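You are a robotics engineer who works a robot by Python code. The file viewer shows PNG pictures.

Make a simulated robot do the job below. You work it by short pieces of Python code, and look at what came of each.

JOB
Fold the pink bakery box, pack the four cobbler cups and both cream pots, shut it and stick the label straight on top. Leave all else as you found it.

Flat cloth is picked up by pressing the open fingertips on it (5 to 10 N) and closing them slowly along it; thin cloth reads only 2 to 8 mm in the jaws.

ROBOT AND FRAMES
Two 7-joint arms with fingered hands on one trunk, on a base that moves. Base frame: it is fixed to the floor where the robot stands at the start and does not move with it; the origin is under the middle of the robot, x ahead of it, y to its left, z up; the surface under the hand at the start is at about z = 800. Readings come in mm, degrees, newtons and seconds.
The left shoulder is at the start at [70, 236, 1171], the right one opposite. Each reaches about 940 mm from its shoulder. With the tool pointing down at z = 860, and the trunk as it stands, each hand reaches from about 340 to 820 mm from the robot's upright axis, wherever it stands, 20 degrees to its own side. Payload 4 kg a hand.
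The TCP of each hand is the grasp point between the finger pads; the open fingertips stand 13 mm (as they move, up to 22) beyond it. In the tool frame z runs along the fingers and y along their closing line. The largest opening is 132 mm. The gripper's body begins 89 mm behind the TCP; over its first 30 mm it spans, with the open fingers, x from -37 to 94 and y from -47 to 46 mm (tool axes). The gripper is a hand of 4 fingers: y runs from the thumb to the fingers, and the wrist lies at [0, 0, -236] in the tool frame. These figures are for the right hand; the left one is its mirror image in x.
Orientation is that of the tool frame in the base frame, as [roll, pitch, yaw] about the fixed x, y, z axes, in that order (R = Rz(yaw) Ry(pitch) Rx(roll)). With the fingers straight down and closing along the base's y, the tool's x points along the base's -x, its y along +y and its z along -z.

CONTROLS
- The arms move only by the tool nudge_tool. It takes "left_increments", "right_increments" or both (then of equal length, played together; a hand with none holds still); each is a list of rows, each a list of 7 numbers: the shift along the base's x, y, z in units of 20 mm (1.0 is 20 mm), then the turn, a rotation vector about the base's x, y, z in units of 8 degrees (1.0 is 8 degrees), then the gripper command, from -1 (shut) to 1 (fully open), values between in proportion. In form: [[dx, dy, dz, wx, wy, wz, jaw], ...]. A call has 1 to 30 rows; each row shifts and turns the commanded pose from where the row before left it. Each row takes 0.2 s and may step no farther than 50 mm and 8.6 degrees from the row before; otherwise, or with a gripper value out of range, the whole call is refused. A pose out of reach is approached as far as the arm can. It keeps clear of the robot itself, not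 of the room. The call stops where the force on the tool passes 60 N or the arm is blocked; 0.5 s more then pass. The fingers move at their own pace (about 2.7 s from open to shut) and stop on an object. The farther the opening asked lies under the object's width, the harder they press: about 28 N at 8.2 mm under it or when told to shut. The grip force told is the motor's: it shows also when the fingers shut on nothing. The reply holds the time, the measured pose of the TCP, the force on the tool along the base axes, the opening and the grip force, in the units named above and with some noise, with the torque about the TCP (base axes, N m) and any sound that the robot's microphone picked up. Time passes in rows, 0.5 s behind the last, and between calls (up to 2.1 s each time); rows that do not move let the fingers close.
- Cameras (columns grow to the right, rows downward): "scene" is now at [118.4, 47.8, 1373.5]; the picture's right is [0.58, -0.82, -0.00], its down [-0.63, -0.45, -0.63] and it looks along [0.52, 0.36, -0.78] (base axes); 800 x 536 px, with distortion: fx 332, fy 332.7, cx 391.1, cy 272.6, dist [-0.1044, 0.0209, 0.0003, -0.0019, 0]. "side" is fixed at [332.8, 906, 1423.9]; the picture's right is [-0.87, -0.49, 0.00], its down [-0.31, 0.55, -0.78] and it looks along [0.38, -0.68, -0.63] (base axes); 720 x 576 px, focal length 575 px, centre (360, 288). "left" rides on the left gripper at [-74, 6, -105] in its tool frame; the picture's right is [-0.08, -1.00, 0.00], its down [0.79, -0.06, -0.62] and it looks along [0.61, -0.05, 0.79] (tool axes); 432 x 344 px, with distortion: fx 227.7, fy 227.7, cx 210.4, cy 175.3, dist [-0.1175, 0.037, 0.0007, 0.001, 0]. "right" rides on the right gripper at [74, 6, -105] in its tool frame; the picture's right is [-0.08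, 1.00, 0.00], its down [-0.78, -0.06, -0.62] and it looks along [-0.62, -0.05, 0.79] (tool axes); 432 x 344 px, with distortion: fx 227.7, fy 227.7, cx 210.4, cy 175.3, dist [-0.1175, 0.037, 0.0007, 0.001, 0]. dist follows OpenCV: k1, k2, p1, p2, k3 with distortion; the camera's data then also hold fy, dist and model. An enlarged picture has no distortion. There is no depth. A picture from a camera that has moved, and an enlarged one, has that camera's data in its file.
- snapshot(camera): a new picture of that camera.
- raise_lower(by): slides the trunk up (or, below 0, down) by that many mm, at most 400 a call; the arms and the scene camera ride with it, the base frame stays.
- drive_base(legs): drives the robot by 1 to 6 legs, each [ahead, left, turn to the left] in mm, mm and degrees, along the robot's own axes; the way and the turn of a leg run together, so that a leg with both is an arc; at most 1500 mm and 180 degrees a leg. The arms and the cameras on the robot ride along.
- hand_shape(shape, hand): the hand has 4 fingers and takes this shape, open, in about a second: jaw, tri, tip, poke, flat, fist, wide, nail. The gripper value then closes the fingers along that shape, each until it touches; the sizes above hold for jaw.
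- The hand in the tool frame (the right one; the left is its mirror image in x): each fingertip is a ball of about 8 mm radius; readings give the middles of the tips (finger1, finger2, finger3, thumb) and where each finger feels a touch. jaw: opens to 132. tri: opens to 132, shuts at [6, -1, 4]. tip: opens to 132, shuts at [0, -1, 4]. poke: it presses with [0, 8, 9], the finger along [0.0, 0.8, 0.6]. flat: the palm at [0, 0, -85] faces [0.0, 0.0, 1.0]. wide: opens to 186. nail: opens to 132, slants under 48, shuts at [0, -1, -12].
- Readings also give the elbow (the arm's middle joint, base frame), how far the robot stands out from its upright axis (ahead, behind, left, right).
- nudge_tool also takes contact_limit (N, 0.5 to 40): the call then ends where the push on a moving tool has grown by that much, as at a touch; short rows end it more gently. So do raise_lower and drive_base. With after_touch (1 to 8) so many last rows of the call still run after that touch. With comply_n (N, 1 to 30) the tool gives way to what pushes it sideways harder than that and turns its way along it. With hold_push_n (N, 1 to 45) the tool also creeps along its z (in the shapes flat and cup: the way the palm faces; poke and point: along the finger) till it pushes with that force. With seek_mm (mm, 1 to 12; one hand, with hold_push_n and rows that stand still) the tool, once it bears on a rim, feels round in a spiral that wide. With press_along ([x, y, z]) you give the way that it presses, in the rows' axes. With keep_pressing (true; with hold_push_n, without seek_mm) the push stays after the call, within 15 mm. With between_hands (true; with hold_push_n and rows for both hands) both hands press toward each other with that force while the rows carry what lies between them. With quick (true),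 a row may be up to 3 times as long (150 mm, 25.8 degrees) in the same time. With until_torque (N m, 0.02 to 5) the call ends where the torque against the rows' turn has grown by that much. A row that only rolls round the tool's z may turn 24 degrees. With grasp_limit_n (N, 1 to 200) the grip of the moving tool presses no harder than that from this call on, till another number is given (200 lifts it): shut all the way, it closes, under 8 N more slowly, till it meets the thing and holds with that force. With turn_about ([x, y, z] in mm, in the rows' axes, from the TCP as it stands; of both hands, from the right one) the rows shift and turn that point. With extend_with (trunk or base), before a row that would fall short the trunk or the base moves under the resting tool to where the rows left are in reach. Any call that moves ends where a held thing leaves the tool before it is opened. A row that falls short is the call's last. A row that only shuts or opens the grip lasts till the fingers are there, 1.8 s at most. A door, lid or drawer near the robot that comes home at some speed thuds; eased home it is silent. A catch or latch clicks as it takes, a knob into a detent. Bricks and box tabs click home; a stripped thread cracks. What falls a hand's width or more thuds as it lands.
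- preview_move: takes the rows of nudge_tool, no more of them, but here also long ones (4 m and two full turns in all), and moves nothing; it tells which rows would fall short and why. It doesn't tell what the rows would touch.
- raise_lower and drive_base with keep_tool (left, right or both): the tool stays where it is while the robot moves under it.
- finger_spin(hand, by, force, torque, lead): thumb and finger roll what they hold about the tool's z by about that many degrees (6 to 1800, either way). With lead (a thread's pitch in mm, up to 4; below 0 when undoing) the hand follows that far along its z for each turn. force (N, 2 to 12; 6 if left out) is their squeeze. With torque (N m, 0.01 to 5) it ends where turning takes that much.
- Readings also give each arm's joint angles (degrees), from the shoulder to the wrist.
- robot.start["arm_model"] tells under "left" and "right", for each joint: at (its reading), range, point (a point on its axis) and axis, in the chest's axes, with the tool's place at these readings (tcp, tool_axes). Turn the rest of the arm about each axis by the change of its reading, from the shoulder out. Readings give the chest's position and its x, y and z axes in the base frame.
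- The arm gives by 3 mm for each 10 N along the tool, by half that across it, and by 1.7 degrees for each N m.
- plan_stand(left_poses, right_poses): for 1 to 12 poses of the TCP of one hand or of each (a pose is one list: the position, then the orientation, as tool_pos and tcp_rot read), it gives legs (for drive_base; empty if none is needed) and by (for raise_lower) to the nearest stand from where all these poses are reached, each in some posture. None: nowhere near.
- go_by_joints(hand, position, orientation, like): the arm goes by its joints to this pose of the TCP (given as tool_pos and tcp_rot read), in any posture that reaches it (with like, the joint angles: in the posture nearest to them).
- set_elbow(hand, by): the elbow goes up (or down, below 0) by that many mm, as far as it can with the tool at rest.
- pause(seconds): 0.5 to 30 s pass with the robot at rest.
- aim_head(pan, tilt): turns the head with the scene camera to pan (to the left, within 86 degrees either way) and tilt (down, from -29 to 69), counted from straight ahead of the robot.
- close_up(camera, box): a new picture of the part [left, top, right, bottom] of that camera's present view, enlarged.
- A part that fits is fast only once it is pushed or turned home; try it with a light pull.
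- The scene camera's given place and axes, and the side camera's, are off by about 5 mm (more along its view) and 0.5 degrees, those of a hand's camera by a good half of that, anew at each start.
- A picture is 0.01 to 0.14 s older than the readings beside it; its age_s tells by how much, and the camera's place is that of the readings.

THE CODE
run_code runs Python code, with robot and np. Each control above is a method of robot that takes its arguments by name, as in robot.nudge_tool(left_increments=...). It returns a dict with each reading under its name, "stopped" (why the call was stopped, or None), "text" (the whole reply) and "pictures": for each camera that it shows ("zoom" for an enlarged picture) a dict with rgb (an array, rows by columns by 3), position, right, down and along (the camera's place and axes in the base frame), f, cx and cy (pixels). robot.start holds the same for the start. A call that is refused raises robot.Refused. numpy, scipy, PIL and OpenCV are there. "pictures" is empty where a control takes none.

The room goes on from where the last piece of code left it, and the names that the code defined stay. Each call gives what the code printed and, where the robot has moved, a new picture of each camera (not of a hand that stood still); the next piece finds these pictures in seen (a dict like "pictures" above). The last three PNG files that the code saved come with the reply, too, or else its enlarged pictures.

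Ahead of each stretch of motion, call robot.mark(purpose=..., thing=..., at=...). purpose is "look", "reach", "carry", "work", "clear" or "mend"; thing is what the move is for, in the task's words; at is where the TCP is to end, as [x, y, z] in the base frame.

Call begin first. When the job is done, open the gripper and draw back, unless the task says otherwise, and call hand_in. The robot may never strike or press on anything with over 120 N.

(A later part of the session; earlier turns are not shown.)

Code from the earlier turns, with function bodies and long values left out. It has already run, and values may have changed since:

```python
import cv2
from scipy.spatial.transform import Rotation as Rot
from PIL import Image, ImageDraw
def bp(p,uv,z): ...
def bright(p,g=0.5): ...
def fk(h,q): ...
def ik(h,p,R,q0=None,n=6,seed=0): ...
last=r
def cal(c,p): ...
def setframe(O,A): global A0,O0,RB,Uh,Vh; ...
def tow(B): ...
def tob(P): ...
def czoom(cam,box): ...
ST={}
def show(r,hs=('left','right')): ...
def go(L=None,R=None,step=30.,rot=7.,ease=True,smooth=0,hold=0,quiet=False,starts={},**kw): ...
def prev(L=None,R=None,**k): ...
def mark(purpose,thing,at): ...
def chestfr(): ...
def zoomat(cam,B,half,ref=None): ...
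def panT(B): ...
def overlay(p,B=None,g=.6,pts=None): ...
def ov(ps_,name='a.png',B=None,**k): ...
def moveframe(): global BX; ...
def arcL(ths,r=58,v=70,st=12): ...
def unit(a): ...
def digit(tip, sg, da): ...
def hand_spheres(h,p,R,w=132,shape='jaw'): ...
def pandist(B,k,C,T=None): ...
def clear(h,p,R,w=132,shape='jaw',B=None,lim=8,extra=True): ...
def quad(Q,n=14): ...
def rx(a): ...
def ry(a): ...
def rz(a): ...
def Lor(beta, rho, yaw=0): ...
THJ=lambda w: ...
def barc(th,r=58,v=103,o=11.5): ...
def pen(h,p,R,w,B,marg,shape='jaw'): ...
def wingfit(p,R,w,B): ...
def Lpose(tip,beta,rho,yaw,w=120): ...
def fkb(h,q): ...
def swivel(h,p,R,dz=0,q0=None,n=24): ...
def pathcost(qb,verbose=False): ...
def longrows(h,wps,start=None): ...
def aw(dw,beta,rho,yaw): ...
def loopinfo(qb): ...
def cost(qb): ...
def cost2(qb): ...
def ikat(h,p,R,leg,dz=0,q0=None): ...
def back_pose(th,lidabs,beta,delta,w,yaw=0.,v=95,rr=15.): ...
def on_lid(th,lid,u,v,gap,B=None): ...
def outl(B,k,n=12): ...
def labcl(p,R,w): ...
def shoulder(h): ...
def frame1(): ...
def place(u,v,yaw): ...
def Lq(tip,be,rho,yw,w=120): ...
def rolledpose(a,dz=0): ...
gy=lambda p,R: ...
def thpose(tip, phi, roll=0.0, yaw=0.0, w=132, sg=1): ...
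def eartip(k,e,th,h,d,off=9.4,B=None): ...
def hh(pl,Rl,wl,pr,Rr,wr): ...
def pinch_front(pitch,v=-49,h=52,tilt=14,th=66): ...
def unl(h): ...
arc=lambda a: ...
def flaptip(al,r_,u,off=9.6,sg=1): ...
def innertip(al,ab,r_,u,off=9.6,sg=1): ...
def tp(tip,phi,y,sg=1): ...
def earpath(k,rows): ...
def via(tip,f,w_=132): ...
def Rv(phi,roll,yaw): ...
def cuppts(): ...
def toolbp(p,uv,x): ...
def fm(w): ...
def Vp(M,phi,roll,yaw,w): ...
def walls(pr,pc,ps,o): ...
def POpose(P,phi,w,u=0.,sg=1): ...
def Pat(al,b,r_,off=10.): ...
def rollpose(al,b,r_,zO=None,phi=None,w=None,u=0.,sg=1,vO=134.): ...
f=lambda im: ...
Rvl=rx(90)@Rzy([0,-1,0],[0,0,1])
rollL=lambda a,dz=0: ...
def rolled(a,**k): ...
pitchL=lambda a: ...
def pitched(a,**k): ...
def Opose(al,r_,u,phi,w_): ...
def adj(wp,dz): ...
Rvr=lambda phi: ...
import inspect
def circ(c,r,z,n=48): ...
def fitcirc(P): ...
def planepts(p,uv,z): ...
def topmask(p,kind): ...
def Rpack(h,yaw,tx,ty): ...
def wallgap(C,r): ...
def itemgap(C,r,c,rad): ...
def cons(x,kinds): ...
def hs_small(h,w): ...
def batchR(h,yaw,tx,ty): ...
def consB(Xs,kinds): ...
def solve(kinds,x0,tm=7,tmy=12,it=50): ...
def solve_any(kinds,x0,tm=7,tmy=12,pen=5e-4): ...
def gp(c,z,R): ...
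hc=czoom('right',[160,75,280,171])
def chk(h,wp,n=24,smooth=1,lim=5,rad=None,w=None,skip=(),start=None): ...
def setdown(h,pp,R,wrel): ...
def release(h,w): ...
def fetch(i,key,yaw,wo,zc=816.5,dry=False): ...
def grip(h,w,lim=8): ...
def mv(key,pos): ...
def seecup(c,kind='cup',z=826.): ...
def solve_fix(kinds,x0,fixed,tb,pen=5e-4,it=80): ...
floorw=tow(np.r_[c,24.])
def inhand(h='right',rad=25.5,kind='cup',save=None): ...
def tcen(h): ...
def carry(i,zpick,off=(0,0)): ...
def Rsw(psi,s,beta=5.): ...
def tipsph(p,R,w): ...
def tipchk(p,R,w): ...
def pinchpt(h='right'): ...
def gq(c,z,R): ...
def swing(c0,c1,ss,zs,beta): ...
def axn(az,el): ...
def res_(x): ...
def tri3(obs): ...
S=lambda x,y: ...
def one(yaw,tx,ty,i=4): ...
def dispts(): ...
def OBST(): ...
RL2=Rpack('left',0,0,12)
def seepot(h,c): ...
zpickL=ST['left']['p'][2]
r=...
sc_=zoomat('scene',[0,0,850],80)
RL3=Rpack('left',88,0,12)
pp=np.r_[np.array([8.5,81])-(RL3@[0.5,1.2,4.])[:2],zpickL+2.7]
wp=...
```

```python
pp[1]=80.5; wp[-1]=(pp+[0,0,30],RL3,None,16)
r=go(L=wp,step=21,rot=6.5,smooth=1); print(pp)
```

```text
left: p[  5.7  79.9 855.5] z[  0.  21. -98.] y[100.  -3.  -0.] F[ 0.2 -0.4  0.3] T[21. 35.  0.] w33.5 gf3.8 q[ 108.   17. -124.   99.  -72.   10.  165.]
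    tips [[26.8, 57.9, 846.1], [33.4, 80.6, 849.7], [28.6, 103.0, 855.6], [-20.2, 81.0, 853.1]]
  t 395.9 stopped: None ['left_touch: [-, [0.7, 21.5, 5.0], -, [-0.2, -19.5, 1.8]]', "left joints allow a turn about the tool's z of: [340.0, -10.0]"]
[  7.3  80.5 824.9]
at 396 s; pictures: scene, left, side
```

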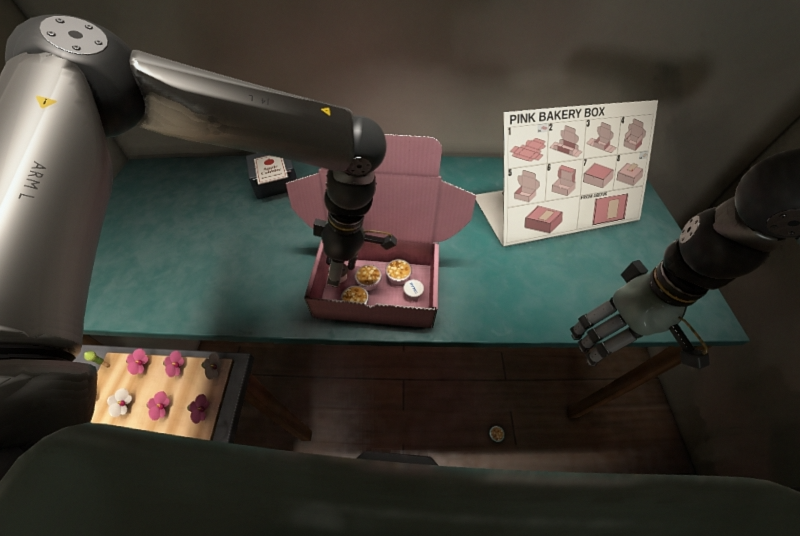

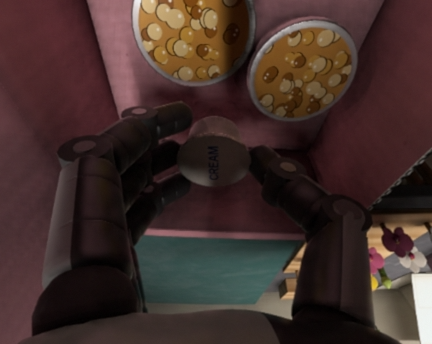

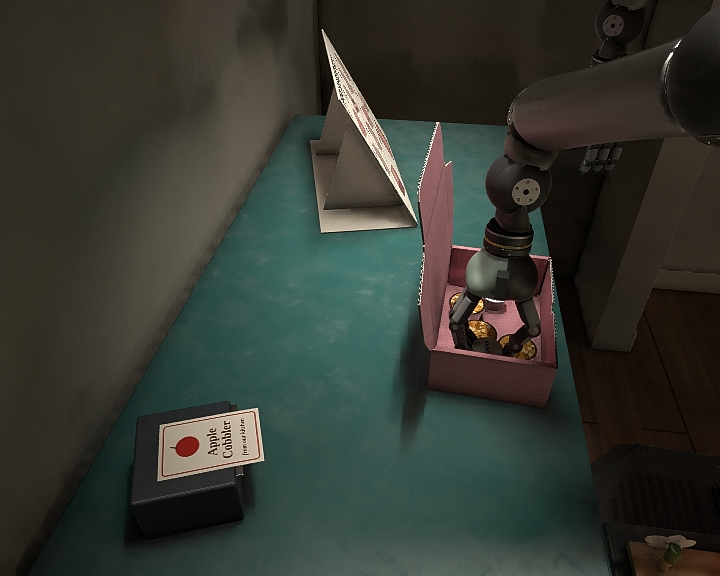

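```python
r=setdown('left',np.array([7.8,81,824.3]),RL3,45)
mark('clear','far cream pot',[7,81,920])
r=release('left',45); show(r,['left']); mv('cream2',ST['left']['p'])
```

```text
down [  9.2  81.7 824.2] [0.  0.  1.7] None []
left: p[  9.1  81.5 823.8] z[  1.  20. -98.] y[100.  -4.   0.] F[-0.4  0.3  0. ] T[18. 26.  0.] w43.9 gf0.1 q[ 106.   16. -126.   98.  -68.    8.  165.]
    tips [[38.3, 59.2, 814.3], [41.2, 81.4, 818.6], [39.3, 103.5, 823.2], [-23.5, 83.5, 819.9]]
  t 398.6 stopped: None ['left_mean force: [-0.12, 0.05, -0.07]', 'right_mean force: [0.01, 0.19, 0.24]', "left joints allow a turn about the tool's z of: [340.0, -10.0]"]
at 399 s; pictures: scene, left, side
```

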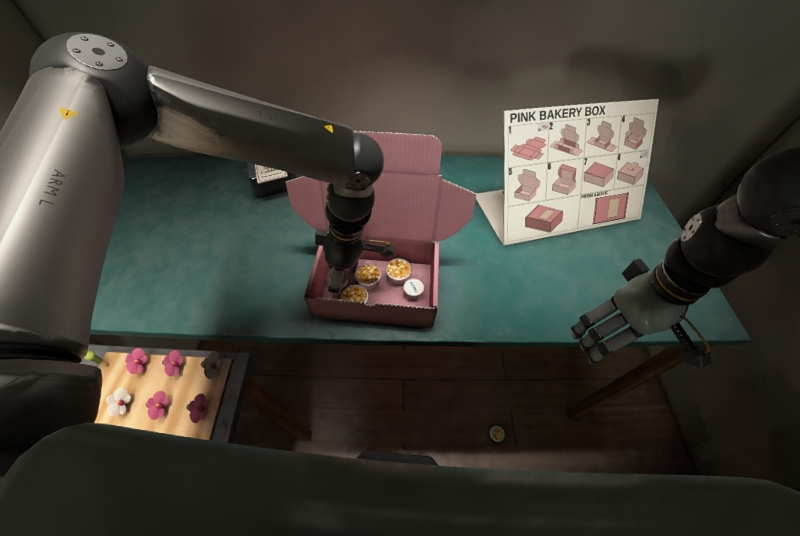

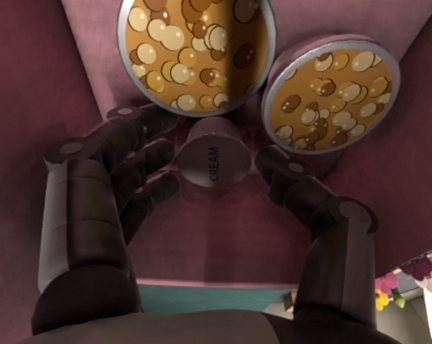

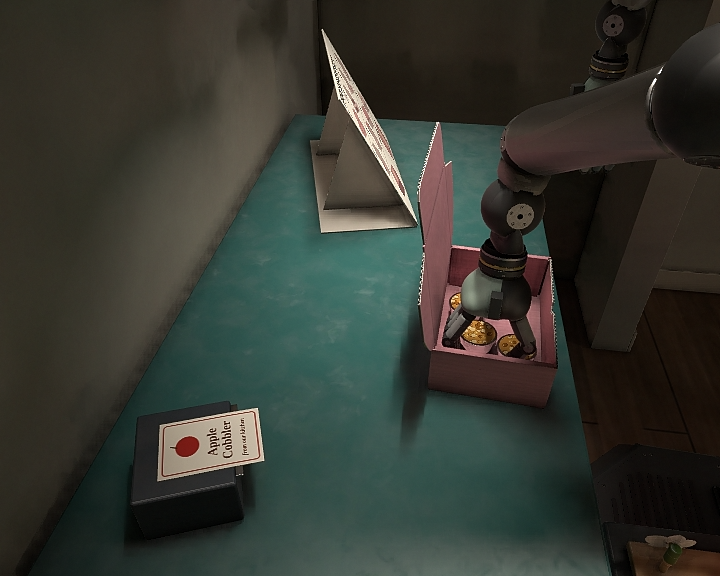

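```python
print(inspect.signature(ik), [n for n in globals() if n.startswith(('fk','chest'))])
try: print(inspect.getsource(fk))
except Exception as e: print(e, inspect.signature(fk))
print(tob(last['chest position']),tob(last['left_elbow']),tob(last['right_elbow']),last['stands out'])
p0_=cal('scene',robot.snapshot(camera='scene')['pictures']['scene']); a=zoomat('scene',tob(floorw),20); b=zoomat('right',tob(floorw),18)
Image.fromarray(np.hstack([f(bright(a,.45)),f(bright(b,.45))])).save('a.png'); print(a['rgb'].shape,b['rgb'].shape)
```

```text
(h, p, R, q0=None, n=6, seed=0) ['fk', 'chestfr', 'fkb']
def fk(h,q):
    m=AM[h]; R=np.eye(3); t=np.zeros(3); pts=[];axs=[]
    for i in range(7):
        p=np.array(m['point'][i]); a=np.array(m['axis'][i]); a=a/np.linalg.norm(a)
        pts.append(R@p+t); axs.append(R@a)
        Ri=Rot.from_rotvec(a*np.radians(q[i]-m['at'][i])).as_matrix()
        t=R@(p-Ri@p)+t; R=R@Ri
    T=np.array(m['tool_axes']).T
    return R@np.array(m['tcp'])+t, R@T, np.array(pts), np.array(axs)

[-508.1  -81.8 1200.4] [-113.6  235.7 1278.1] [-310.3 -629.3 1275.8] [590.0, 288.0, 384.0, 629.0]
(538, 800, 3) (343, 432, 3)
at 399 s; pictures: a.png
```

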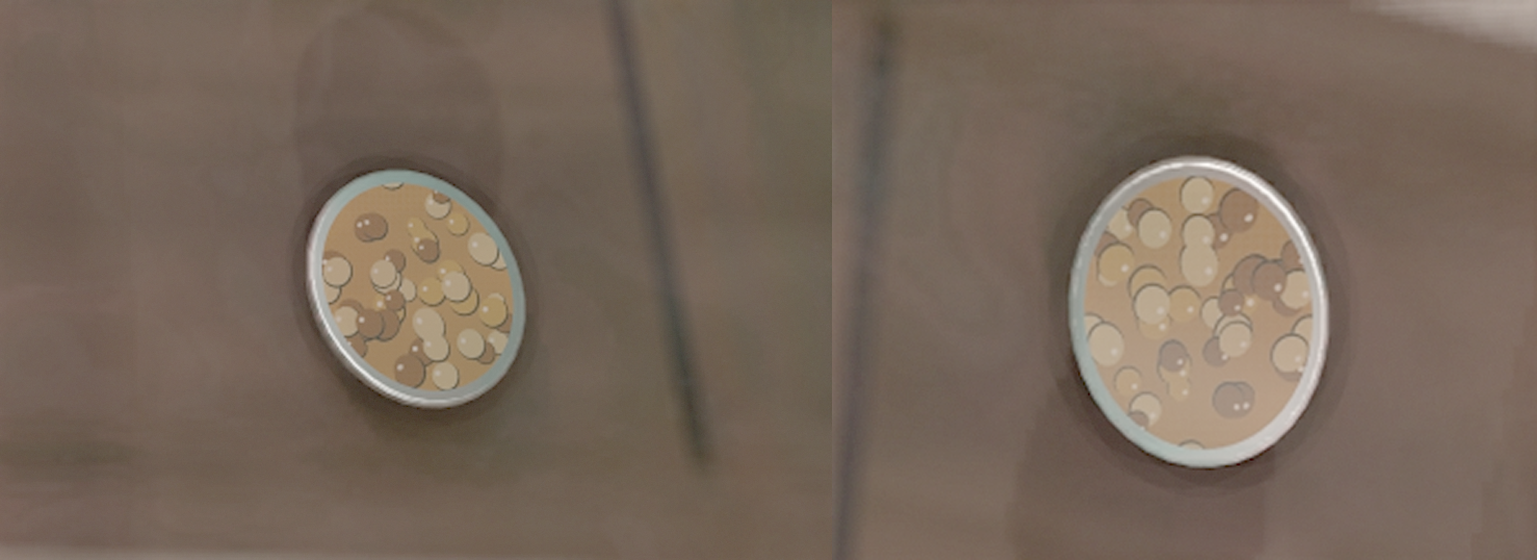

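```python
print(tri3([(a,np.array([416,288])*538/560),(b,np.array([366,312])*343/560)]))
FC=tob(planepts(a,[np.array([416,288])*538/560],24.))[0]; print(FC,tob(planepts(b,[np.array([366,312])*343/560],24.))[0])
def armpts(h,q,dz=0):
    c,A=chestfr(); P=fk(h,q)[2]@A.T+c+[0,0,dz]; return tob(P)
def trk(h,p,R,dzs,q=None):
    c,A=chestfr(); q=ST[h]['q'] if q is None else q
    for dz in dzs:
        e,q=ik(h,A.T@(tow(p)-c-[0,0,dz]),A.T@RB@R,q,1); P=armpts(h,q,dz); print('  ',dz,round(e,1),q.round(0).astype(int).tolist(),'sh',P[1].round(0),'el',P[3].round(0),'wr',P[5].round(0))
    return q
for nm_,p,R in (('right-pointing',np.array([-10,0,1130]),rx(-90)@Rvl),('right-down30',np.array([-10,30,1060]),rx(-60)@Rvl),('fwd-right',np.array([40,230,1150]),rz(-20)@ry(-75)@Rvl)):
    print(nm_,R[:,2].round(2),R[:,1].round(2)); q=trk('left',p,R,[0],np.array([121,26,-122,118,-69,10,88.])); trk('left',p,R,[-130,-260,-400],q)
print('right'); q=ST['right']['q']
for p in ([-190,-480,935],[-190,-480,800],[-190,-480,650],[-140,-460,500],[-124,-460,420]):
    q=trk('right',np.array(p),Rpack('right',0,1,0),[0],q)
```

```text
(array([-121.7, -461.6,   16.3]), [2.0, 2.0])
[-125.  -460.1   24. ] [-120.5 -460.5   24. ]
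right-pointing [ 0. -1.  0.] [0. 0. 1.]
   0 0.0 [59, 64, -61, 111, -17, 45, 74] sh [-445.  153. 1201.] el [-291.  456. 1126.] wr [ -10.  236. 1130.]
   -130 0.0 [62, 58, -39, 111, -33, 44, 84] sh [-445.  153. 1071.] el [-262.  441. 1001.] wr [ -10.  236. 1130.]
   -260 0.0 [83, 54, -42, 103, -37, 46, 96] sh [-445.  153.  941.] el [-228.  426.  937.] wr [ -10.  236. 1130.]
   -400 0.0 [107, 46, -51, 85, -42, 51, 102] sh [-445.  153.  801.] el [-208.  391.  896.] wr [ -10.  236. 1130.]
right-down30 [ 0.  -0.9 -0.5] [ 0.  -0.5  0.9]
   0 0.0 [84, 64, -78, 111, -46, 38, 64] sh [-445.  153. 1201.] el [-270.  454. 1191.] wr [ -10.  235. 1178.]
   -130 0.0 [104, 62, -81, 108, -49, 47, 76] sh [-445.  153. 1071.] el [-267.  448. 1123.] wr [ -10.  235. 1178.]
   -260 0.0 [123, 55, -86, 96, -53, 58, 83] sh [-445.  153.  941.] el [-263.  423. 1065.] wr [ -10.  235. 1178.]
   -400 0.0 [144, 42, -101, 74, -53, 75, 85] sh [-445.  153.  801.] el [-278.  363. 1023.] wr [ -10.  235. 1178.]
fwd-right [ 0.9 -0.3 -0.3] [-0.3 -0.9  0. ]
   0 0.0 [80, 99, -73, 138, -21, -15, 11] sh [-445.  153. 1201.] el [-475.  500. 1216.] wr [-174.  308. 1211.]
   -130 0.0 [73, 90, -34, 131, -50, -6, 27] sh [-445.  153. 1071.] el [-425.  500. 1092.] wr [-174.  308. 1211.]
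   -260 0.0 [130, 75, -72, 115, -68, 2, 31] sh [-445.  153.  941.] el [-367.  482. 1024.] wr [-174.  308. 1211.]
   -400 0.0 [152, 58, -86, 89, -74, 11, 25] sh [-445.  153.  801.] el [-354.  433.  988.] wr [-174.  308. 1211.]
right
   0 31.5 [148, 73, -147, 138, -84, 10, 58] sh [-438. -318. 1200.] el [-347. -644. 1286.] wr [-163. -442. 1161.]
   0 0.0 [66, 87, -84, 131, -78, -14, 43] sh [-438. -318. 1200.] el [-387. -663. 1182.] wr [-190. -476. 1036.]
   0 0.0 [38, 76, -79, 113, -56, -26, 28] sh [-438. -318. 1200.] el [-360. -647. 1114.] wr [-190. -476.  886.]
   0 0.0 [26, 53, -71, 79, -46, -26, 10] sh [-438. -318. 1200.] el [-323. -577.  997.] wr [-140. -456.  736.]
   0 0.0 [23, 39, -65, 54, -40, -23, -6] sh [-438. -318. 1200.] el [-312. -514.  940.] wr [-124. -456.  656.]
at 399 s; pictures: none, as the robot has not moved
```

```python
print(tob(planepts(czoom('scene',[0,330,270,450]),[[0,0]],752.)) is not None)
for uv in ((250,353),(240,395),(227,442)): print(uv,tob(bp(p0_,uv,752.6)))
for uv in ((212,365),(199,408),(159,404)): print(uv,tob(bp(p0_,uv,807)))
for uv in ((745,341),(600,342),(450,341)): print('edge',tob(bp(p0_,uv,799.3)))
print(robot.plan_stand(right_poses=[[*map(float,tow(np.r_[FC[:2],20])),*map(float,Rot.from_matrix(RB@Rpack('right',0,1,0)).as_euler('xyz',degrees=True))]])['text'])
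for leg,dz in (([0,0,0],-400),([0,-60,0],-365),([0,-60,0],-380),([30,-70,0],-350)):
    print(leg,dz,ikat('right',np.array([-123,-460,20]),Rpack('right',0,1,0),leg,dz,np.array([23,39,-65,54,-40,-23,-6.])))
```

```text
True
(250, 353) [-153.9  251.6  752.6]
(240, 395) [-241.6  243.1  752.6]
(227, 442) [-328.8  238.9  752.6]
(212, 365) [-205.9  291.3  807. ]
(199, 408) [-286.2  284.4  807. ]
(159, 404) [-290.3  363.3  807. ]
edge [ -58.7 -813.1  799.3]
edge [ -83.5 -469.4  799.3]
edge [-105.5 -159.4  799.3]
legs: []
by: -500.0
[0, 0, 0] -400 (np.float64(0.0), [20.0, 38.0, -58.0, 54.0, -41.0, -25.0, -11.0])
[0, -60, 0] -365 (np.float64(0.0), [22.0, 29.0, -63.0, 46.0, -36.0, -26.0, -11.0])
[0, -60, 0] -380 (np.float64(0.0), [21.0, 32.0, -63.0, 52.0, -38.0, -28.0, -8.0])
[30, -70, 0] -350 (np.float64(0.0), [18.0, 29.0, -63.0, 48.0, -33.0, -26.0, -11.0])
at 399 s; pictures: scene, side, 697_zoom.png
```

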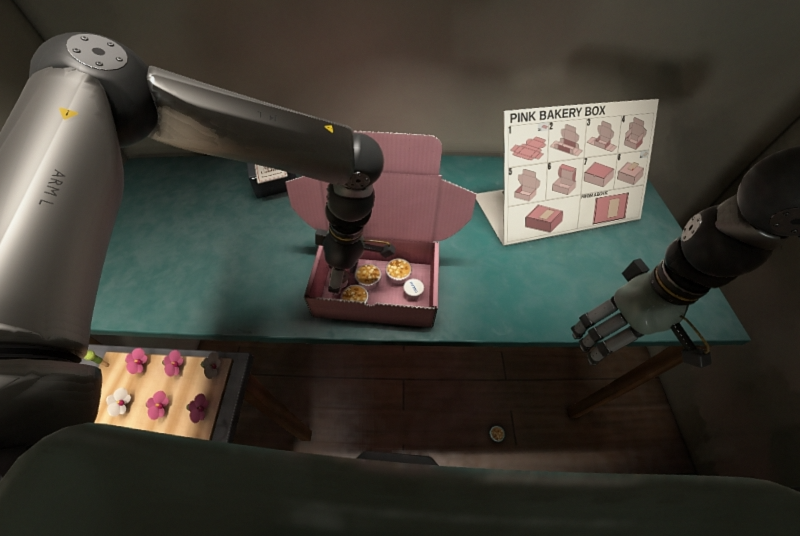

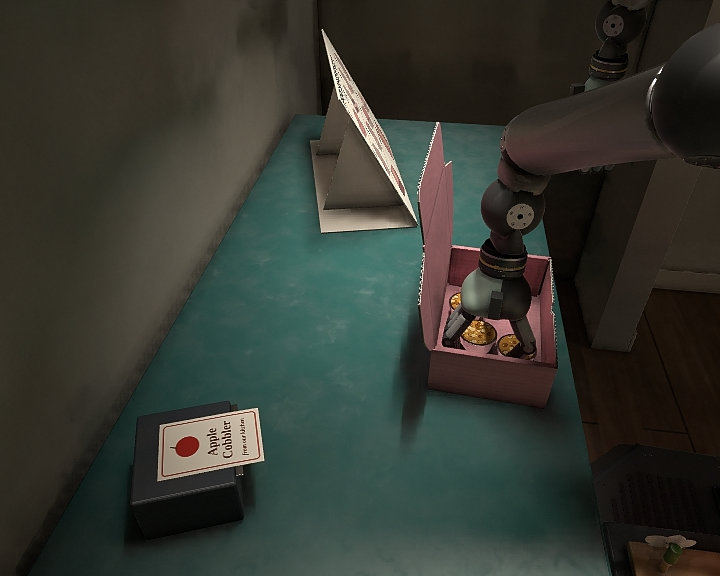

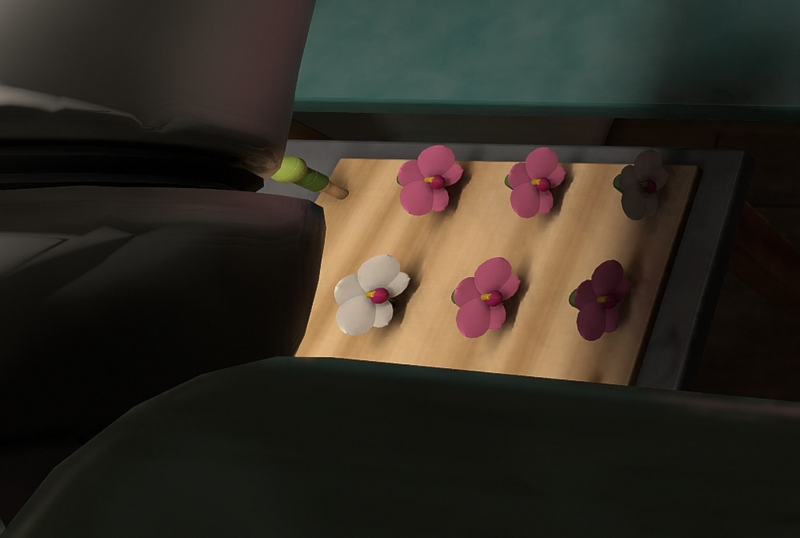

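```python
p0=ST['left']['p']; RLW=rx(-60)@Rvl; RF=Rpack('right',0,1,0)
Lw=[(p0+[-1,-1,30],None,45,18),(np.array([4,80,915]),None,45,30),(np.array([-8,120,975]),rx(-18)@Rpack('left',55,0,6),50),(np.array([-10,185,1060]),RLW,60)]
Rw=[(np.array([-185,-405,915]),Rpack('right',12,1,0),78),(np.array([-200,-405,800]),RF,80)]
chk('left',Lw,lim=2,n=24,skip=('cream2',)); prev(L=Lw,R=Rw,step=36,smooth=1)
mark('mend','cobbler cup on the floor',np.r_[FC[:2],20])
r=go(L=Lw,R=Rw,step=36,smooth=1); print(tob(r['left_elbow']),tob(r['right_elbow']),r['stands out'])
```

```text
every row is in reach
left fingertips at the last pose, as now bent (base frame): [[398.0, 394.0, 1085.0], [421.0, 399.0, 1086.0], [442.0, 408.0, 1084.0], [411.0, 431.0, 1031.0]]
right fingertips at the last pose, as now bent (base frame): [[368.0, -162.0, 794.0], [390.0, -156.0, 794.0], [412.0, -148.0, 794.0], [417.0, -245.0, 796.0]]
left: p[  -8.8  183.8 1062.2] z[ -0. -87. -50.] y[  1. -50.  87.] F[-0.5 -0.9  0.2] T[-28. -23.  10.] w58.3 gf0.1 q[ 119.   73. -121.   99.  -44.   59.   50.]
    tips [[-32.3, 161.2, 1092.0], [-8.6, 160.6, 1091.5], [14.5, 160.0, 1090.8], [-8.5, 200.1, 1025.8]]
right: p[-198.8 -403.7  800.1] z[  -0.   -2. -100.] y[  0. 100.  -2.] F[ 0.1  0.8 -0.1] T[ 18.  26. -10.] w78.7 gf0.1 q[ 101.   74. -125.  138.  -72.  -17.   62.]
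    tips [[-221.9, -356.0, 794.0], [-199.0, -355.7, 794.1], [-174.7, -357.0, 794.3], [-199.6, -452.6, 796.0]]
  t 404.1 stopped: None ["left joints allow a turn about the tool's z of: [230.0, -130.0]", "right joints allow a turn about the tool's z of: [110.0, -230.0]"]
[-332.8  483.5 1253.3] [-310.2 -641.3 1212.6] [566.0, 288.0, 633.0, 636.0]
at 404 s; pictures: scene, right, left, side
```

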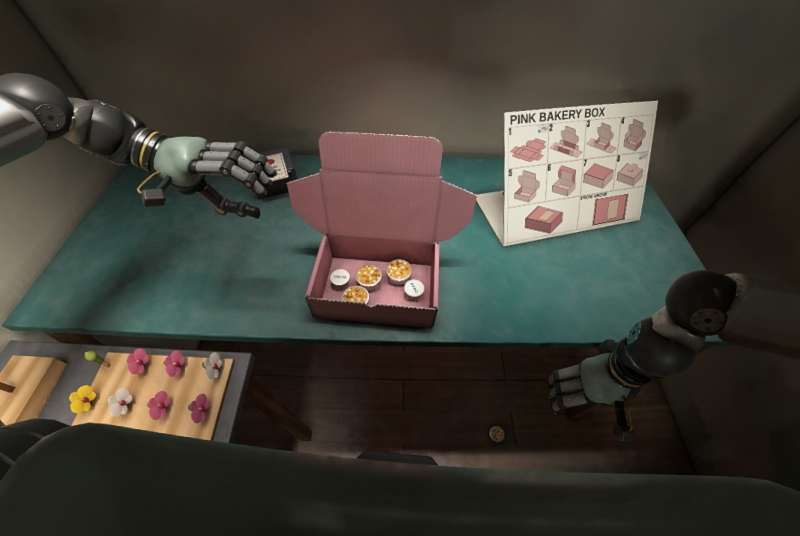

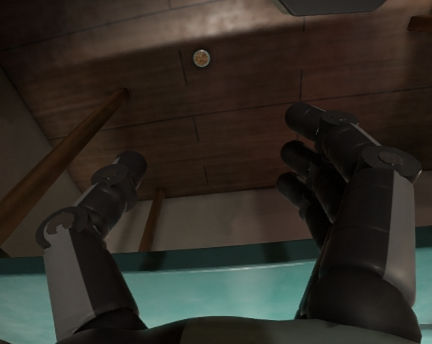

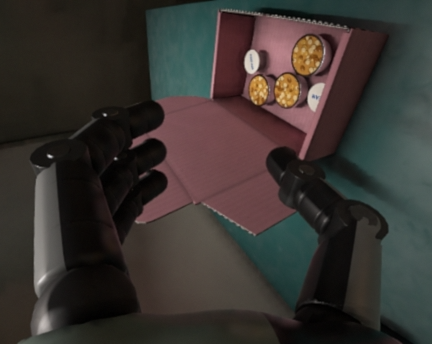

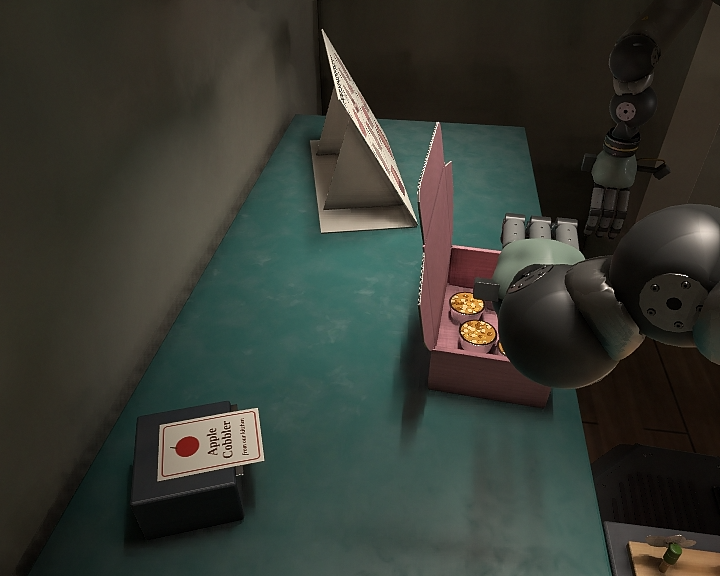

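```python
r=robot.drive_base(legs=[[0,-65,0]]); show(r); print(r['robot x, y, heading'])
if not r['stopped']:
    r=robot.raise_lower(by=-230,keep_tool='left'); show(r); print(tob(r['chest position']),tob(r['left_elbow']),tob(r['right_elbow']),r['stands out'])
```

```text
left: p[  -7.8  116.9 1060.8] z[ -0. -87. -50.] y[  1. -50.  87.] F[ 0.2  0.4 -0.2] T[ -6. -19. -30.] w58.3 gf0.0 q[ 119.   73. -121.   99.  -45.   59.   50.]
    tips [[-31.4, 94.3, 1090.6], [-7.7, 93.7, 1090.1], [15.4, 93.1, 1089.4], [-7.6, 133.2, 1024.4]]
right: p[-199.8 -471.7  798.7] z[  -0.   -2. -100.] y[  0. 100.  -2.] F[-0.8 -0.1 -0.7] T[ 25.  13. -20.] w78.7 gf0.1 q[ 101.   74. -126.  138.  -72.  -17.   62.]
    tips [[-222.9, -423.9, 792.7], [-200.0, -423.7, 792.8], [-175.7, -425.0, 793.0], [-200.5, -520.6, 794.5]]
  t 405.7 stopped: None []
[29.6, -43.0, 17.6]
left: p[  -7.5  118.  1062.3] z[ -0. -87. -50.] y[  1. -50.  87.] F[-0.6 -0.6 -0.3] T[34. 42. 20.] w58.3 gf0.0 q[ 142.   62. -118.   86.  -64.   75.   54.]
    tips [[-31.1, 95.4, 1092.1], [-7.4, 94.7, 1091.6], [15.7, 94.2, 1090.9], [-7.2, 134.2, 1025.9]]
right: p[-199.4 -471.2  569.3] z[  -0.   -2. -100.] y[  0. 100.  -2.] F[-0.2  0.1 -0.2] T[ 32.   1. -30.] w78.7 gf0.0 q[ 100.   74. -125.  138.  -72.  -17.   62.]
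    tips [[-222.6, -423.5, 563.3], [-199.7, -423.2, 563.4], [-175.4, -424.4, 563.6], [-200.1, -520.1, 565.1]]
  t 409.7 stopped: None []
[-509.5 -147.5  976.3] [-319.6  385.3 1118.8] [-310.4 -703.5  980. ] [565.0, 288.0, 602.0, 636.0]
at 410 s; pictures: scene, right, left, side
```

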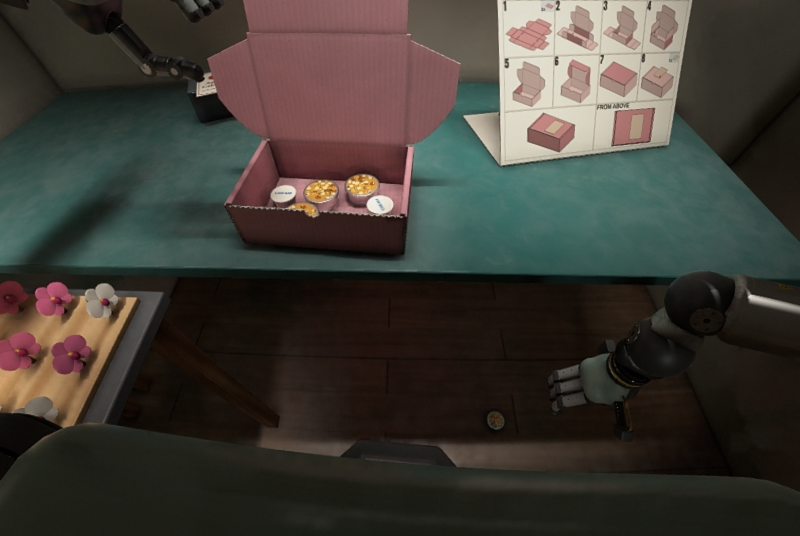

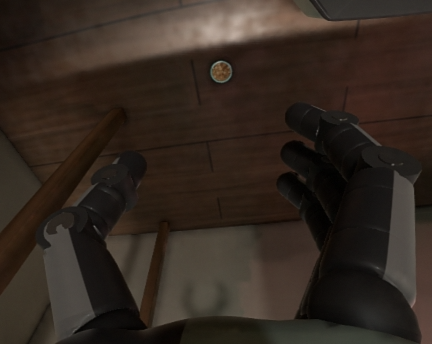

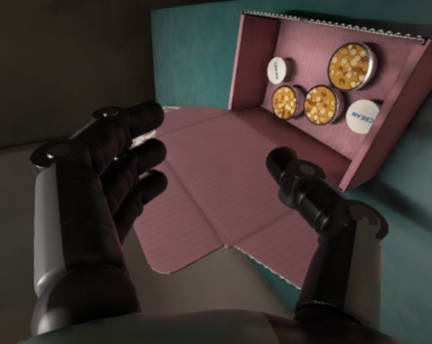

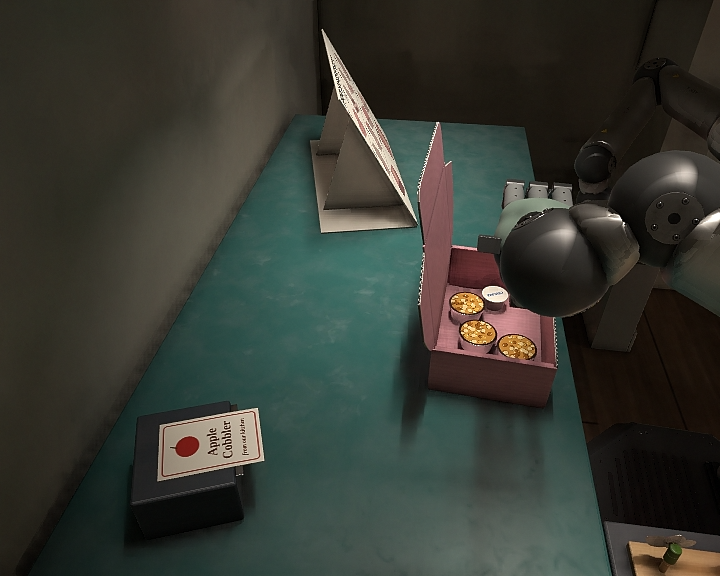

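```python
r=robot.raise_lower(by=-140,keep_tool='left'); show(r); print(tob(r['chest position']),tob(r['left_elbow']),tob(r['right_elbow']))
FC=np.array([-122.5,-460.3]); 
wp=[(np.array([-180,-468,300]),RF,80),(np.r_[FC+[-12,0],140],RF,80),(np.r_[FC,70],RF,80,25)]
prev(R=wp+[(np.r_[FC,20],RF,80)],step=40,smooth=1)
if not r['stopped']:
    r=go(R=wp,step=40,smooth=1); print(tob(r['chest position']),tob(r['left_elbow']),tob(r['right_elbow']),ST['left']['p'])
```

```text
left: p[  -8.   117.7 1063. ] z[ -0. -87. -50.] y[  1. -50.  87.] F[0.3 0.4 0.2] T[ 22.   4. -20.] w58.3 gf0.1 q[ 158.   41. -138.   64.  -61.   99.   55.]
    tips [[-31.6, 95.1, 1092.8], [-7.9, 94.5, 1092.3], [15.2, 93.9, 1091.6], [-7.7, 134.0, 1026.6]]
right: p[-199.5 -471.4  430. ] z[  -0.   -2. -100.] y[  0. 100.  -2.] F[ 0.2 -0.2  0. ] T[-7. 12. 10.] w78.7 gf0.0 q[ 101.   74. -125.  138.  -72.  -17.   62.]
    tips [[-222.6, -423.6, 424.0], [-199.7, -423.4, 424.1], [-175.4, -424.6, 424.3], [-200.1, -520.3, 425.8]]
  t 412.3 stopped: None []
[-508.2 -146.5  834.2] [-321.8  304.8 1081.2] [-309.1 -707.   838.8]
every row is in reach
right fingertips at the last pose, as now bent (base frame): [[458.0, -190.0, 12.0], [480.0, -184.0, 12.0], [503.0, -178.0, 12.0], [508.0, -277.0, 15.0]]
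right: p[-120.9 -460.7   68. ] z[  -0.   -2. -100.] y[  0. 100.  -2.] F[0.3 0.1 0.5] T[-10.   3. -20.] w78.5 gf0.0 q[  51.   35. -124.   66.  -28.  -11.   37.]
    tips [[-144.0, -413.0, 62.0], [-121.1, -412.7, 62.1], [-96.8, -414.0, 62.3], [-121.5, -509.6, 63.8]]
  t 415.7 stopped: None ["right joints allow a turn about the tool's z of: [310.0, -220.0]"]
[-507.9 -146.1  833.7] [-321.8  304.8 1081.2] [-211.8 -555.6  631.9] [  -7.3  119.8 1061.4]
at 416 s; pictures: scene, right, side
```

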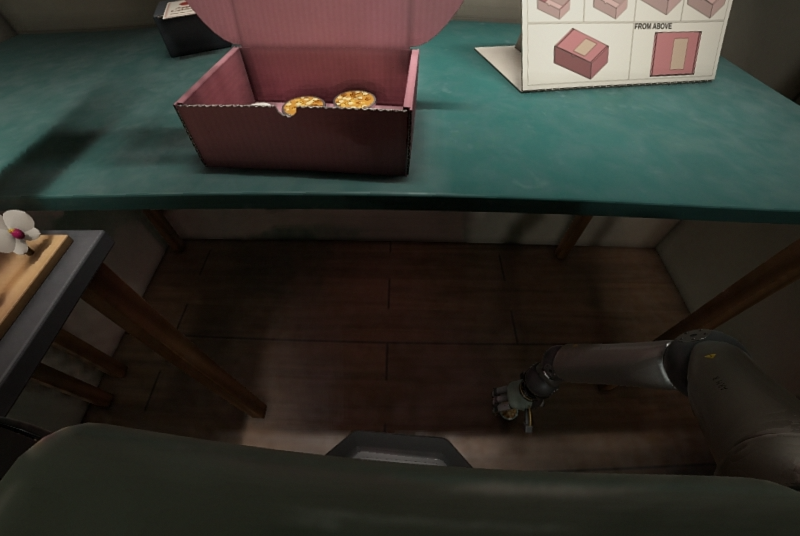

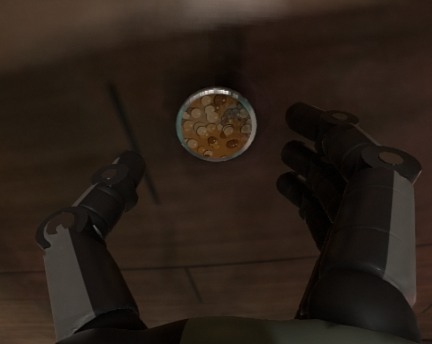

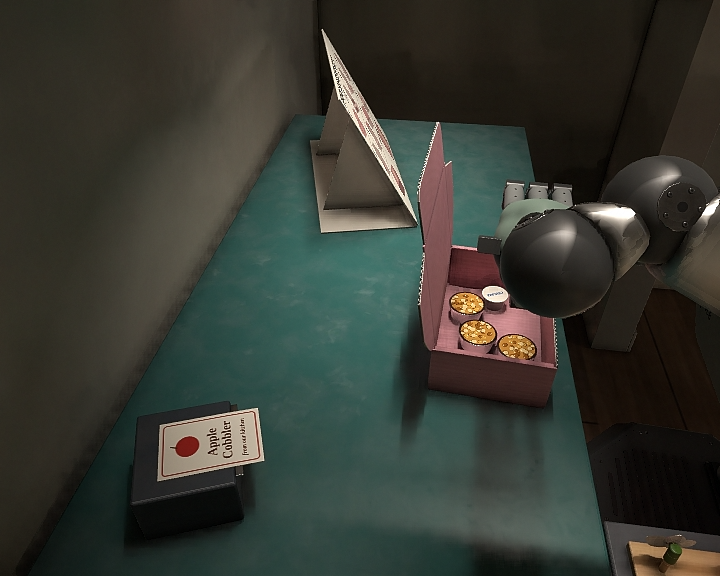

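```python
hz=czoom('right',[160,75,280,171]); im=cv2.GaussianBlur(hz['rgb'],(0,0),1).astype(float)+1
Image.fromarray(cv2.resize(bright(hz,.5),None,fx=2,fy=2)).save('a.png')
print(hz['rgb'].shape)
```

```text
(343, 432, 3)
at 416 s; pictures: a.png
```

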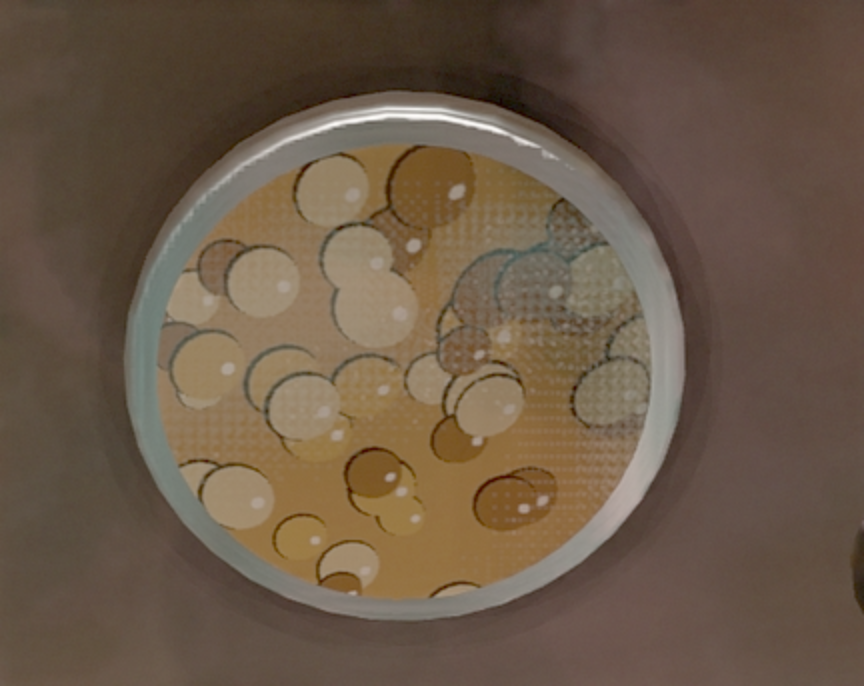

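```python
P_=np.array([[157,370],[652,370],[405,143],[405,599],[230,207],[580,207],[230,535],[578,535]])/2
for z in (20,24,28):
    c,r_,e=fitcirc(tob(planepts(hz,P_,z))); print(z,c,2*r_,e)
P1=np.array([[163,365],[676,365],[420,136],[420,594]])/2
c,r_,e=fitcirc(tob(planepts(hc,P1,823.3))); print('ref',2*r_)
```

```text
20 [-120.  -458.6] 52.76757877450685 0.09282990428936255
24 [-122.  -458.5] 51.38902787651809 0.09040472672977184
28 [-123.9 -458.3] 50.01047697853992 0.08797954917017003
ref 51.29986795708622
at 416 s; pictures: none, as the robot has not moved
```

```python
pg=np.array([-122.5,-461,20.8])
r=go(R=[(pg+[0,0,12],RF,78,18),(pg,RF,72,9)],hold=1)
e=pg-ST['right']['p']; print(e)
if np.abs(e).max()>1.6: r=go(R=[(pg,RF,66)],ease=False,quiet=True)
r=grip('right',44,4); zpickF=ST['right']['p'][2]
r=go(R=[(ST['right']['p']+[0,0,14],None,None)],step=7,ease=False)
```

```text
right: p[-123.9 -460.5   20.3] z[   0.   -1. -100.] y[  0. 100.  -1.] F[0.1 0.3 0.1] T[-4. 22.  0.] w72.0 gf0.1 q[  44.   28. -123.   51.  -24.   -5.   34.]
    tips [[-146.4, -416.7, 14.9], [-123.9, -416.0, 15.8], [-101.0, -416.6, 13.5], [-124.3, -505.3, 16.5]]
  t 417.4 stopped: None ["right joints allow a turn about the tool's z of: [310.0, -220.0]"]
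[ 1.4 -0.5  0.5]
right: p[-123.9 -460.7   20.4] z[   0.   -1. -100.] y[  0. 100.  -1.] F[-0.1 -0.3 -0.4] T[-16.  15.  20.] w50.1 gf4.2 q[  44.   28. -123.   51.  -24.   -5.   34.]
    tips [[-146.9, -429.6, 15.1], [-123.5, -425.4, 14.0], [-100.8, -427.3, 15.0], [-123.9, -495.5, 18.1]]
  t 418.7 stopped: None ['left_mean force: [0.09, -0.05, -0.09]', 'right_mean force: [0.2, -0.36, 0.11]', 'right_touch: [-, [0.6, 29.8, 3.2], -, [-0.5, -27.6, 0.0]]', "right joints allow a turn about the tool's z of: [310.0, -220.0]"]
right: p[-123.8 -459.6   34.7] z[   1.   -1. -100.] y[  0. 100.  -1.] F[0.4 0.2 0.2] T[  1. -32. -10.] w49.1 gf4.0 q[  46.   30. -122.   56.  -25.   -7.   35.]
    tips [[-146.8, -428.6, 29.2], [-123.7, -424.6, 29.3], [-100.0, -427.2, 29.1], [-123.7, -494.0, 30.9]]
  t 419.5 stopped: None ['right_touch: [-, [1.1, 28.9, 3.7], -, [-1.3, -27.3, 1.7]]', "right joints allow a turn about the tool's z of: [310.0, -220.0]"]
at 420 s; pictures: scene, right, side
```

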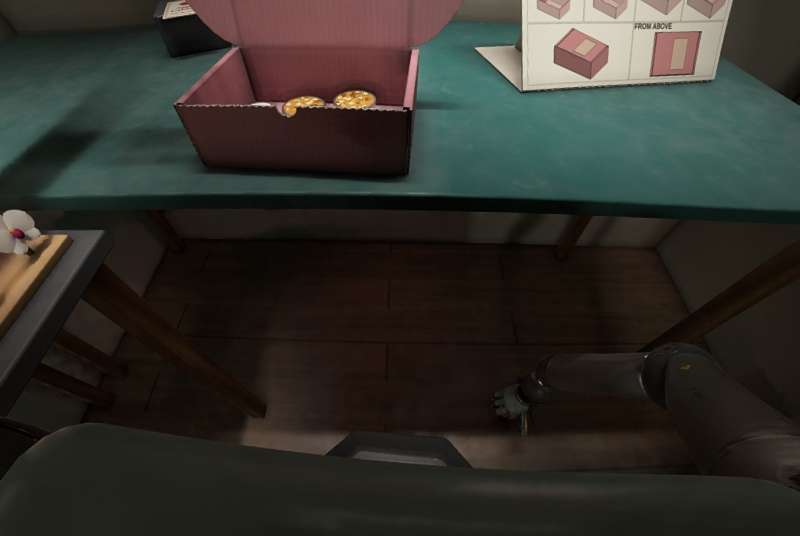

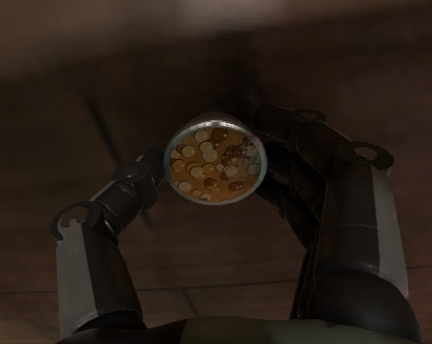

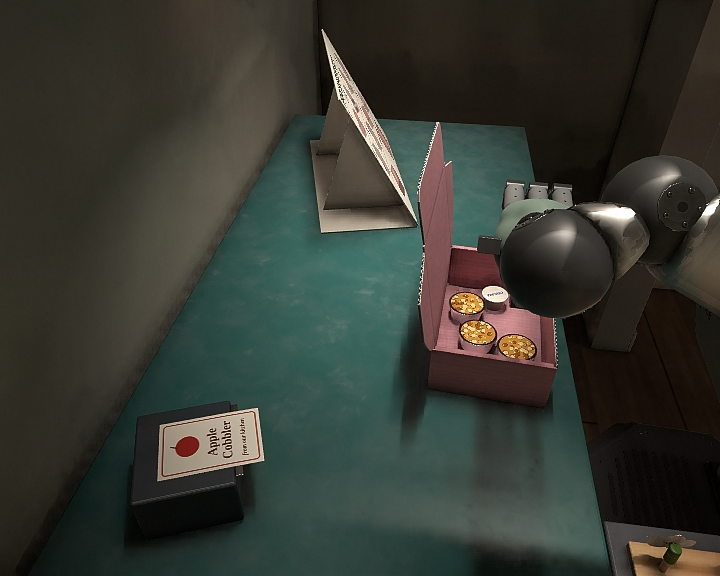

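```python
wp=[(np.array([-135,-460,110]),RF,None,20),(np.array([-180,-450,300]),RF,None),(np.array([-180,-440,440]),RF,None)]
prev(R=wp,step=26,smooth=1)
r=go(R=wp,step=26,smooth=1)
if not r['stopped']:
    r=robot.raise_lower(by=400,keep_tool='left'); show(r); print(tob(r['chest position']),tob(r['left_elbow']),tob(r['right_elbow']))
```

```text
every row is in reach
right fingertips at the last pose, as now bent (base frame): [[402.0, -206.0, 435.0], [423.0, -195.0, 435.0], [446.0, -191.0, 435.0], [444.0, -262.0, 437.0]]
right: p[-178.7 -439.8  439.8] z[  -0.   -1. -100.] y[  0. 100.  -1.] F[-0.2 -1.  -1.1] T[-10.   3. -10.] w48.7 gf3.7 q[  95.   67. -116.  137.  -75.  -14.   69.]
    tips [[-202.2, -410.1, 433.7], [-178.7, -404.7, 434.5], [-155.0, -407.3, 434.1], [-178.7, -474.1, 435.9]]
  t 423.5 stopped: None ['right_touch: [-, [0.6, 28.4, 3.8], -, [-0.9, -26.7, 0.7]]', "right joints allow a turn about the tool's z of: [100.0, -240.0]"]
left: p[  -8.3  118.4 1059.3] z[ -0. -87. -50.] y[  1. -50.  87.] F[ 0.4  0.6 -0.1] T[-17.  47.  30.] w58.3 gf0.0 q[ 114.   73. -119.   99.  -43.   57.   47.]
    tips [[-31.9, 95.8, 1089.1], [-8.2, 95.2, 1088.6], [14.9, 94.6, 1087.9], [-8.0, 134.7, 1022.9]]
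right: p[-178.6 -439.   839.2] z[  -0.   -2. -100.] y[ -0. 100.  -2.] F[ 0.2 -0.2 -0.7] T[19. -6. 20.] w48.7 gf3.8 q[  94.   67. -115.  137.  -76.  -14.   69.]
    tips [[-202.3, -409.5, 832.9], [-178.8, -404.0, 833.6], [-155.1, -406.5, 833.2], [-178.5, -473.4, 835.6]]
  t 429.9 stopped: None ['right_touch: [-, [1.2, 29.8, 4.6], -, [-1.0, -27.5, 1.2]]']
[-508.7 -145.7 1234.5] [-329.   418.3 1272.1] [-269.  -686.  1232.2]
at 430 s; pictures: scene, right, side
```

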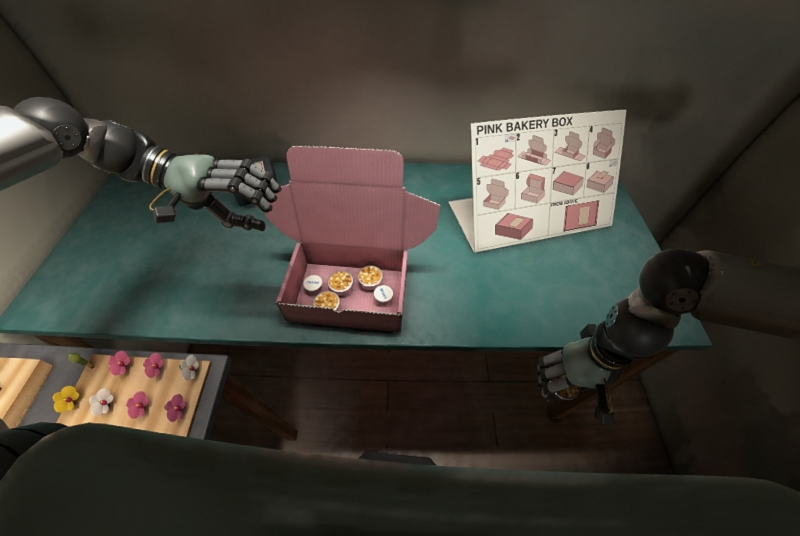

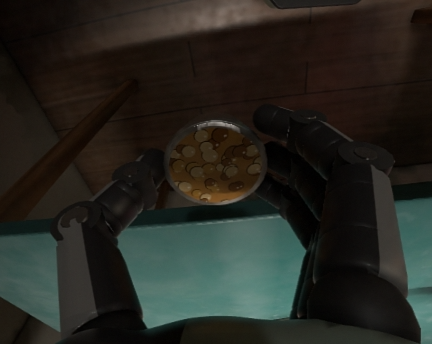

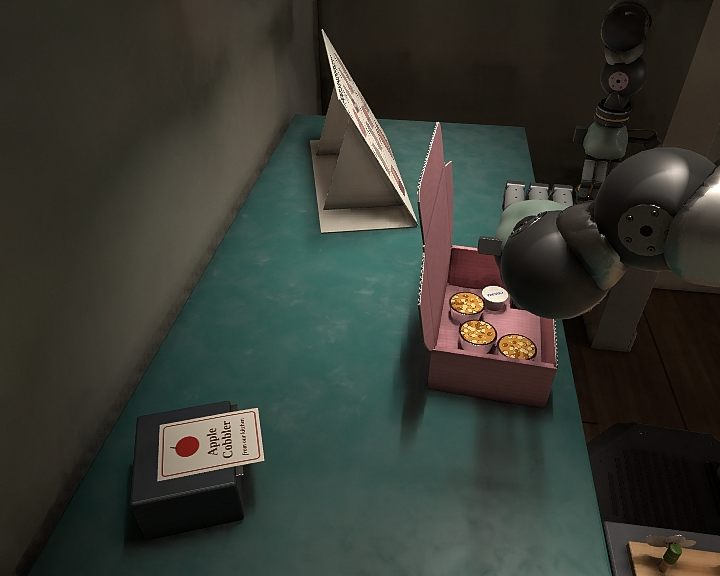

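```python
for k,c,kd,z in (('cup1',[41,-45],'cup',826),('cup2',[21,19],'cup',826),('cup4',[-37,40],'cup',826),('cream1',[0,-81],'pot',825.3),('cream2',[9,81],'pot',825.3)):
    try: cc=seecup(c,kd,z)
    except Exception as e: print(k,e)
mv('cup1',[41.4,-44]); mv('cup2',[20.7,20.5]); mv('cup4',[-37,40.5]); mv('cream1',[-2,-79.3]); mv('cream2',[9.5,81.5])
pp=np.array([-39.3,-39.5,823.0])
wp=[(np.array([-110,-400,850]),RF,None),(np.array([-45,-290,868]),RF,None),(np.array([-38,-205,920]),RF,None),(np.array([-38,-130,930]),RF,None),(np.array([-38,-45,926]),RF,None),(np.r_[pp[:2],895],RF,None,20),(pp+[0,0,31],RF,None,18)]
chk('right',wp+[(pp,RF,None)],rad=28.5,w=56,lim=5,n=28); print(clear('right',pp,RF,62,lim=6),hh(ST['left']['p'],ST['left']['R'],60,pp+[0,0,100],RF,56)); prev(R=wp+[(pp,RF,None)],step=25,smooth=1)
mark('carry','fallen cobbler cup',pp)
r=go(R=wp,step=25,smooth=1)
```

```text
seen [ 41.3 -44.9] 50.9 0.05
seen [20.4 19.6] 50.9 0.05
seen [-36.8  39.4] 50.6 0.08
seen [ -2.5 -80.1] 41.7 0.03
seen [ 9.9 80.4] 41.5 0.06
(27, [-39.0, -40.0, 837.0], ['front:f+23p 5i'])
(28, [-39.0, -40.0, 823.0], ['front:f+23p 4i'])
['front:f+23p 4i', 'sR:thp 6i', 'iR:thp 4o', 'cup2:f-23d 6', 'cup4:f+0d 3', 'cream1:thd 6'] ('f-23d', 'palm', 82)
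every row is in reach
right fingertips at the last pose, as now bent (base frame): [[420.0, 217.0, 817.0], [441.0, 229.0, 817.0], [464.0, 233.0, 817.0], [461.0, 162.0, 819.0]]
right: p[-39.  -39.5 853.6] z[   0.   -1. -100.] y[ -0. 100.  -1.] F[-0.7  0.7 -1.1] T[-62. -33. -10.] w48.7 gf4.0 q[  99.   -8. -114.   82.  -67.   12.   92.]
    tips [[-62.6, -9.9, 847.4], [-39.1, -4.5, 848.2], [-15.4, -6.9, 847.8], [-38.3, -72.9, 850.0]]
  t 435.8 stopped: None ['right_touch: [-, [0.0, 28.5, 4.4], -, [-1.8, -26.5, 0.7]]', "right joints allow a turn about the tool's z of: [80.0, -160.0]"]
at 436 s; pictures: scene, right, side, 724_zoom.png, 726_zoom.png, 728_zoom.png
```

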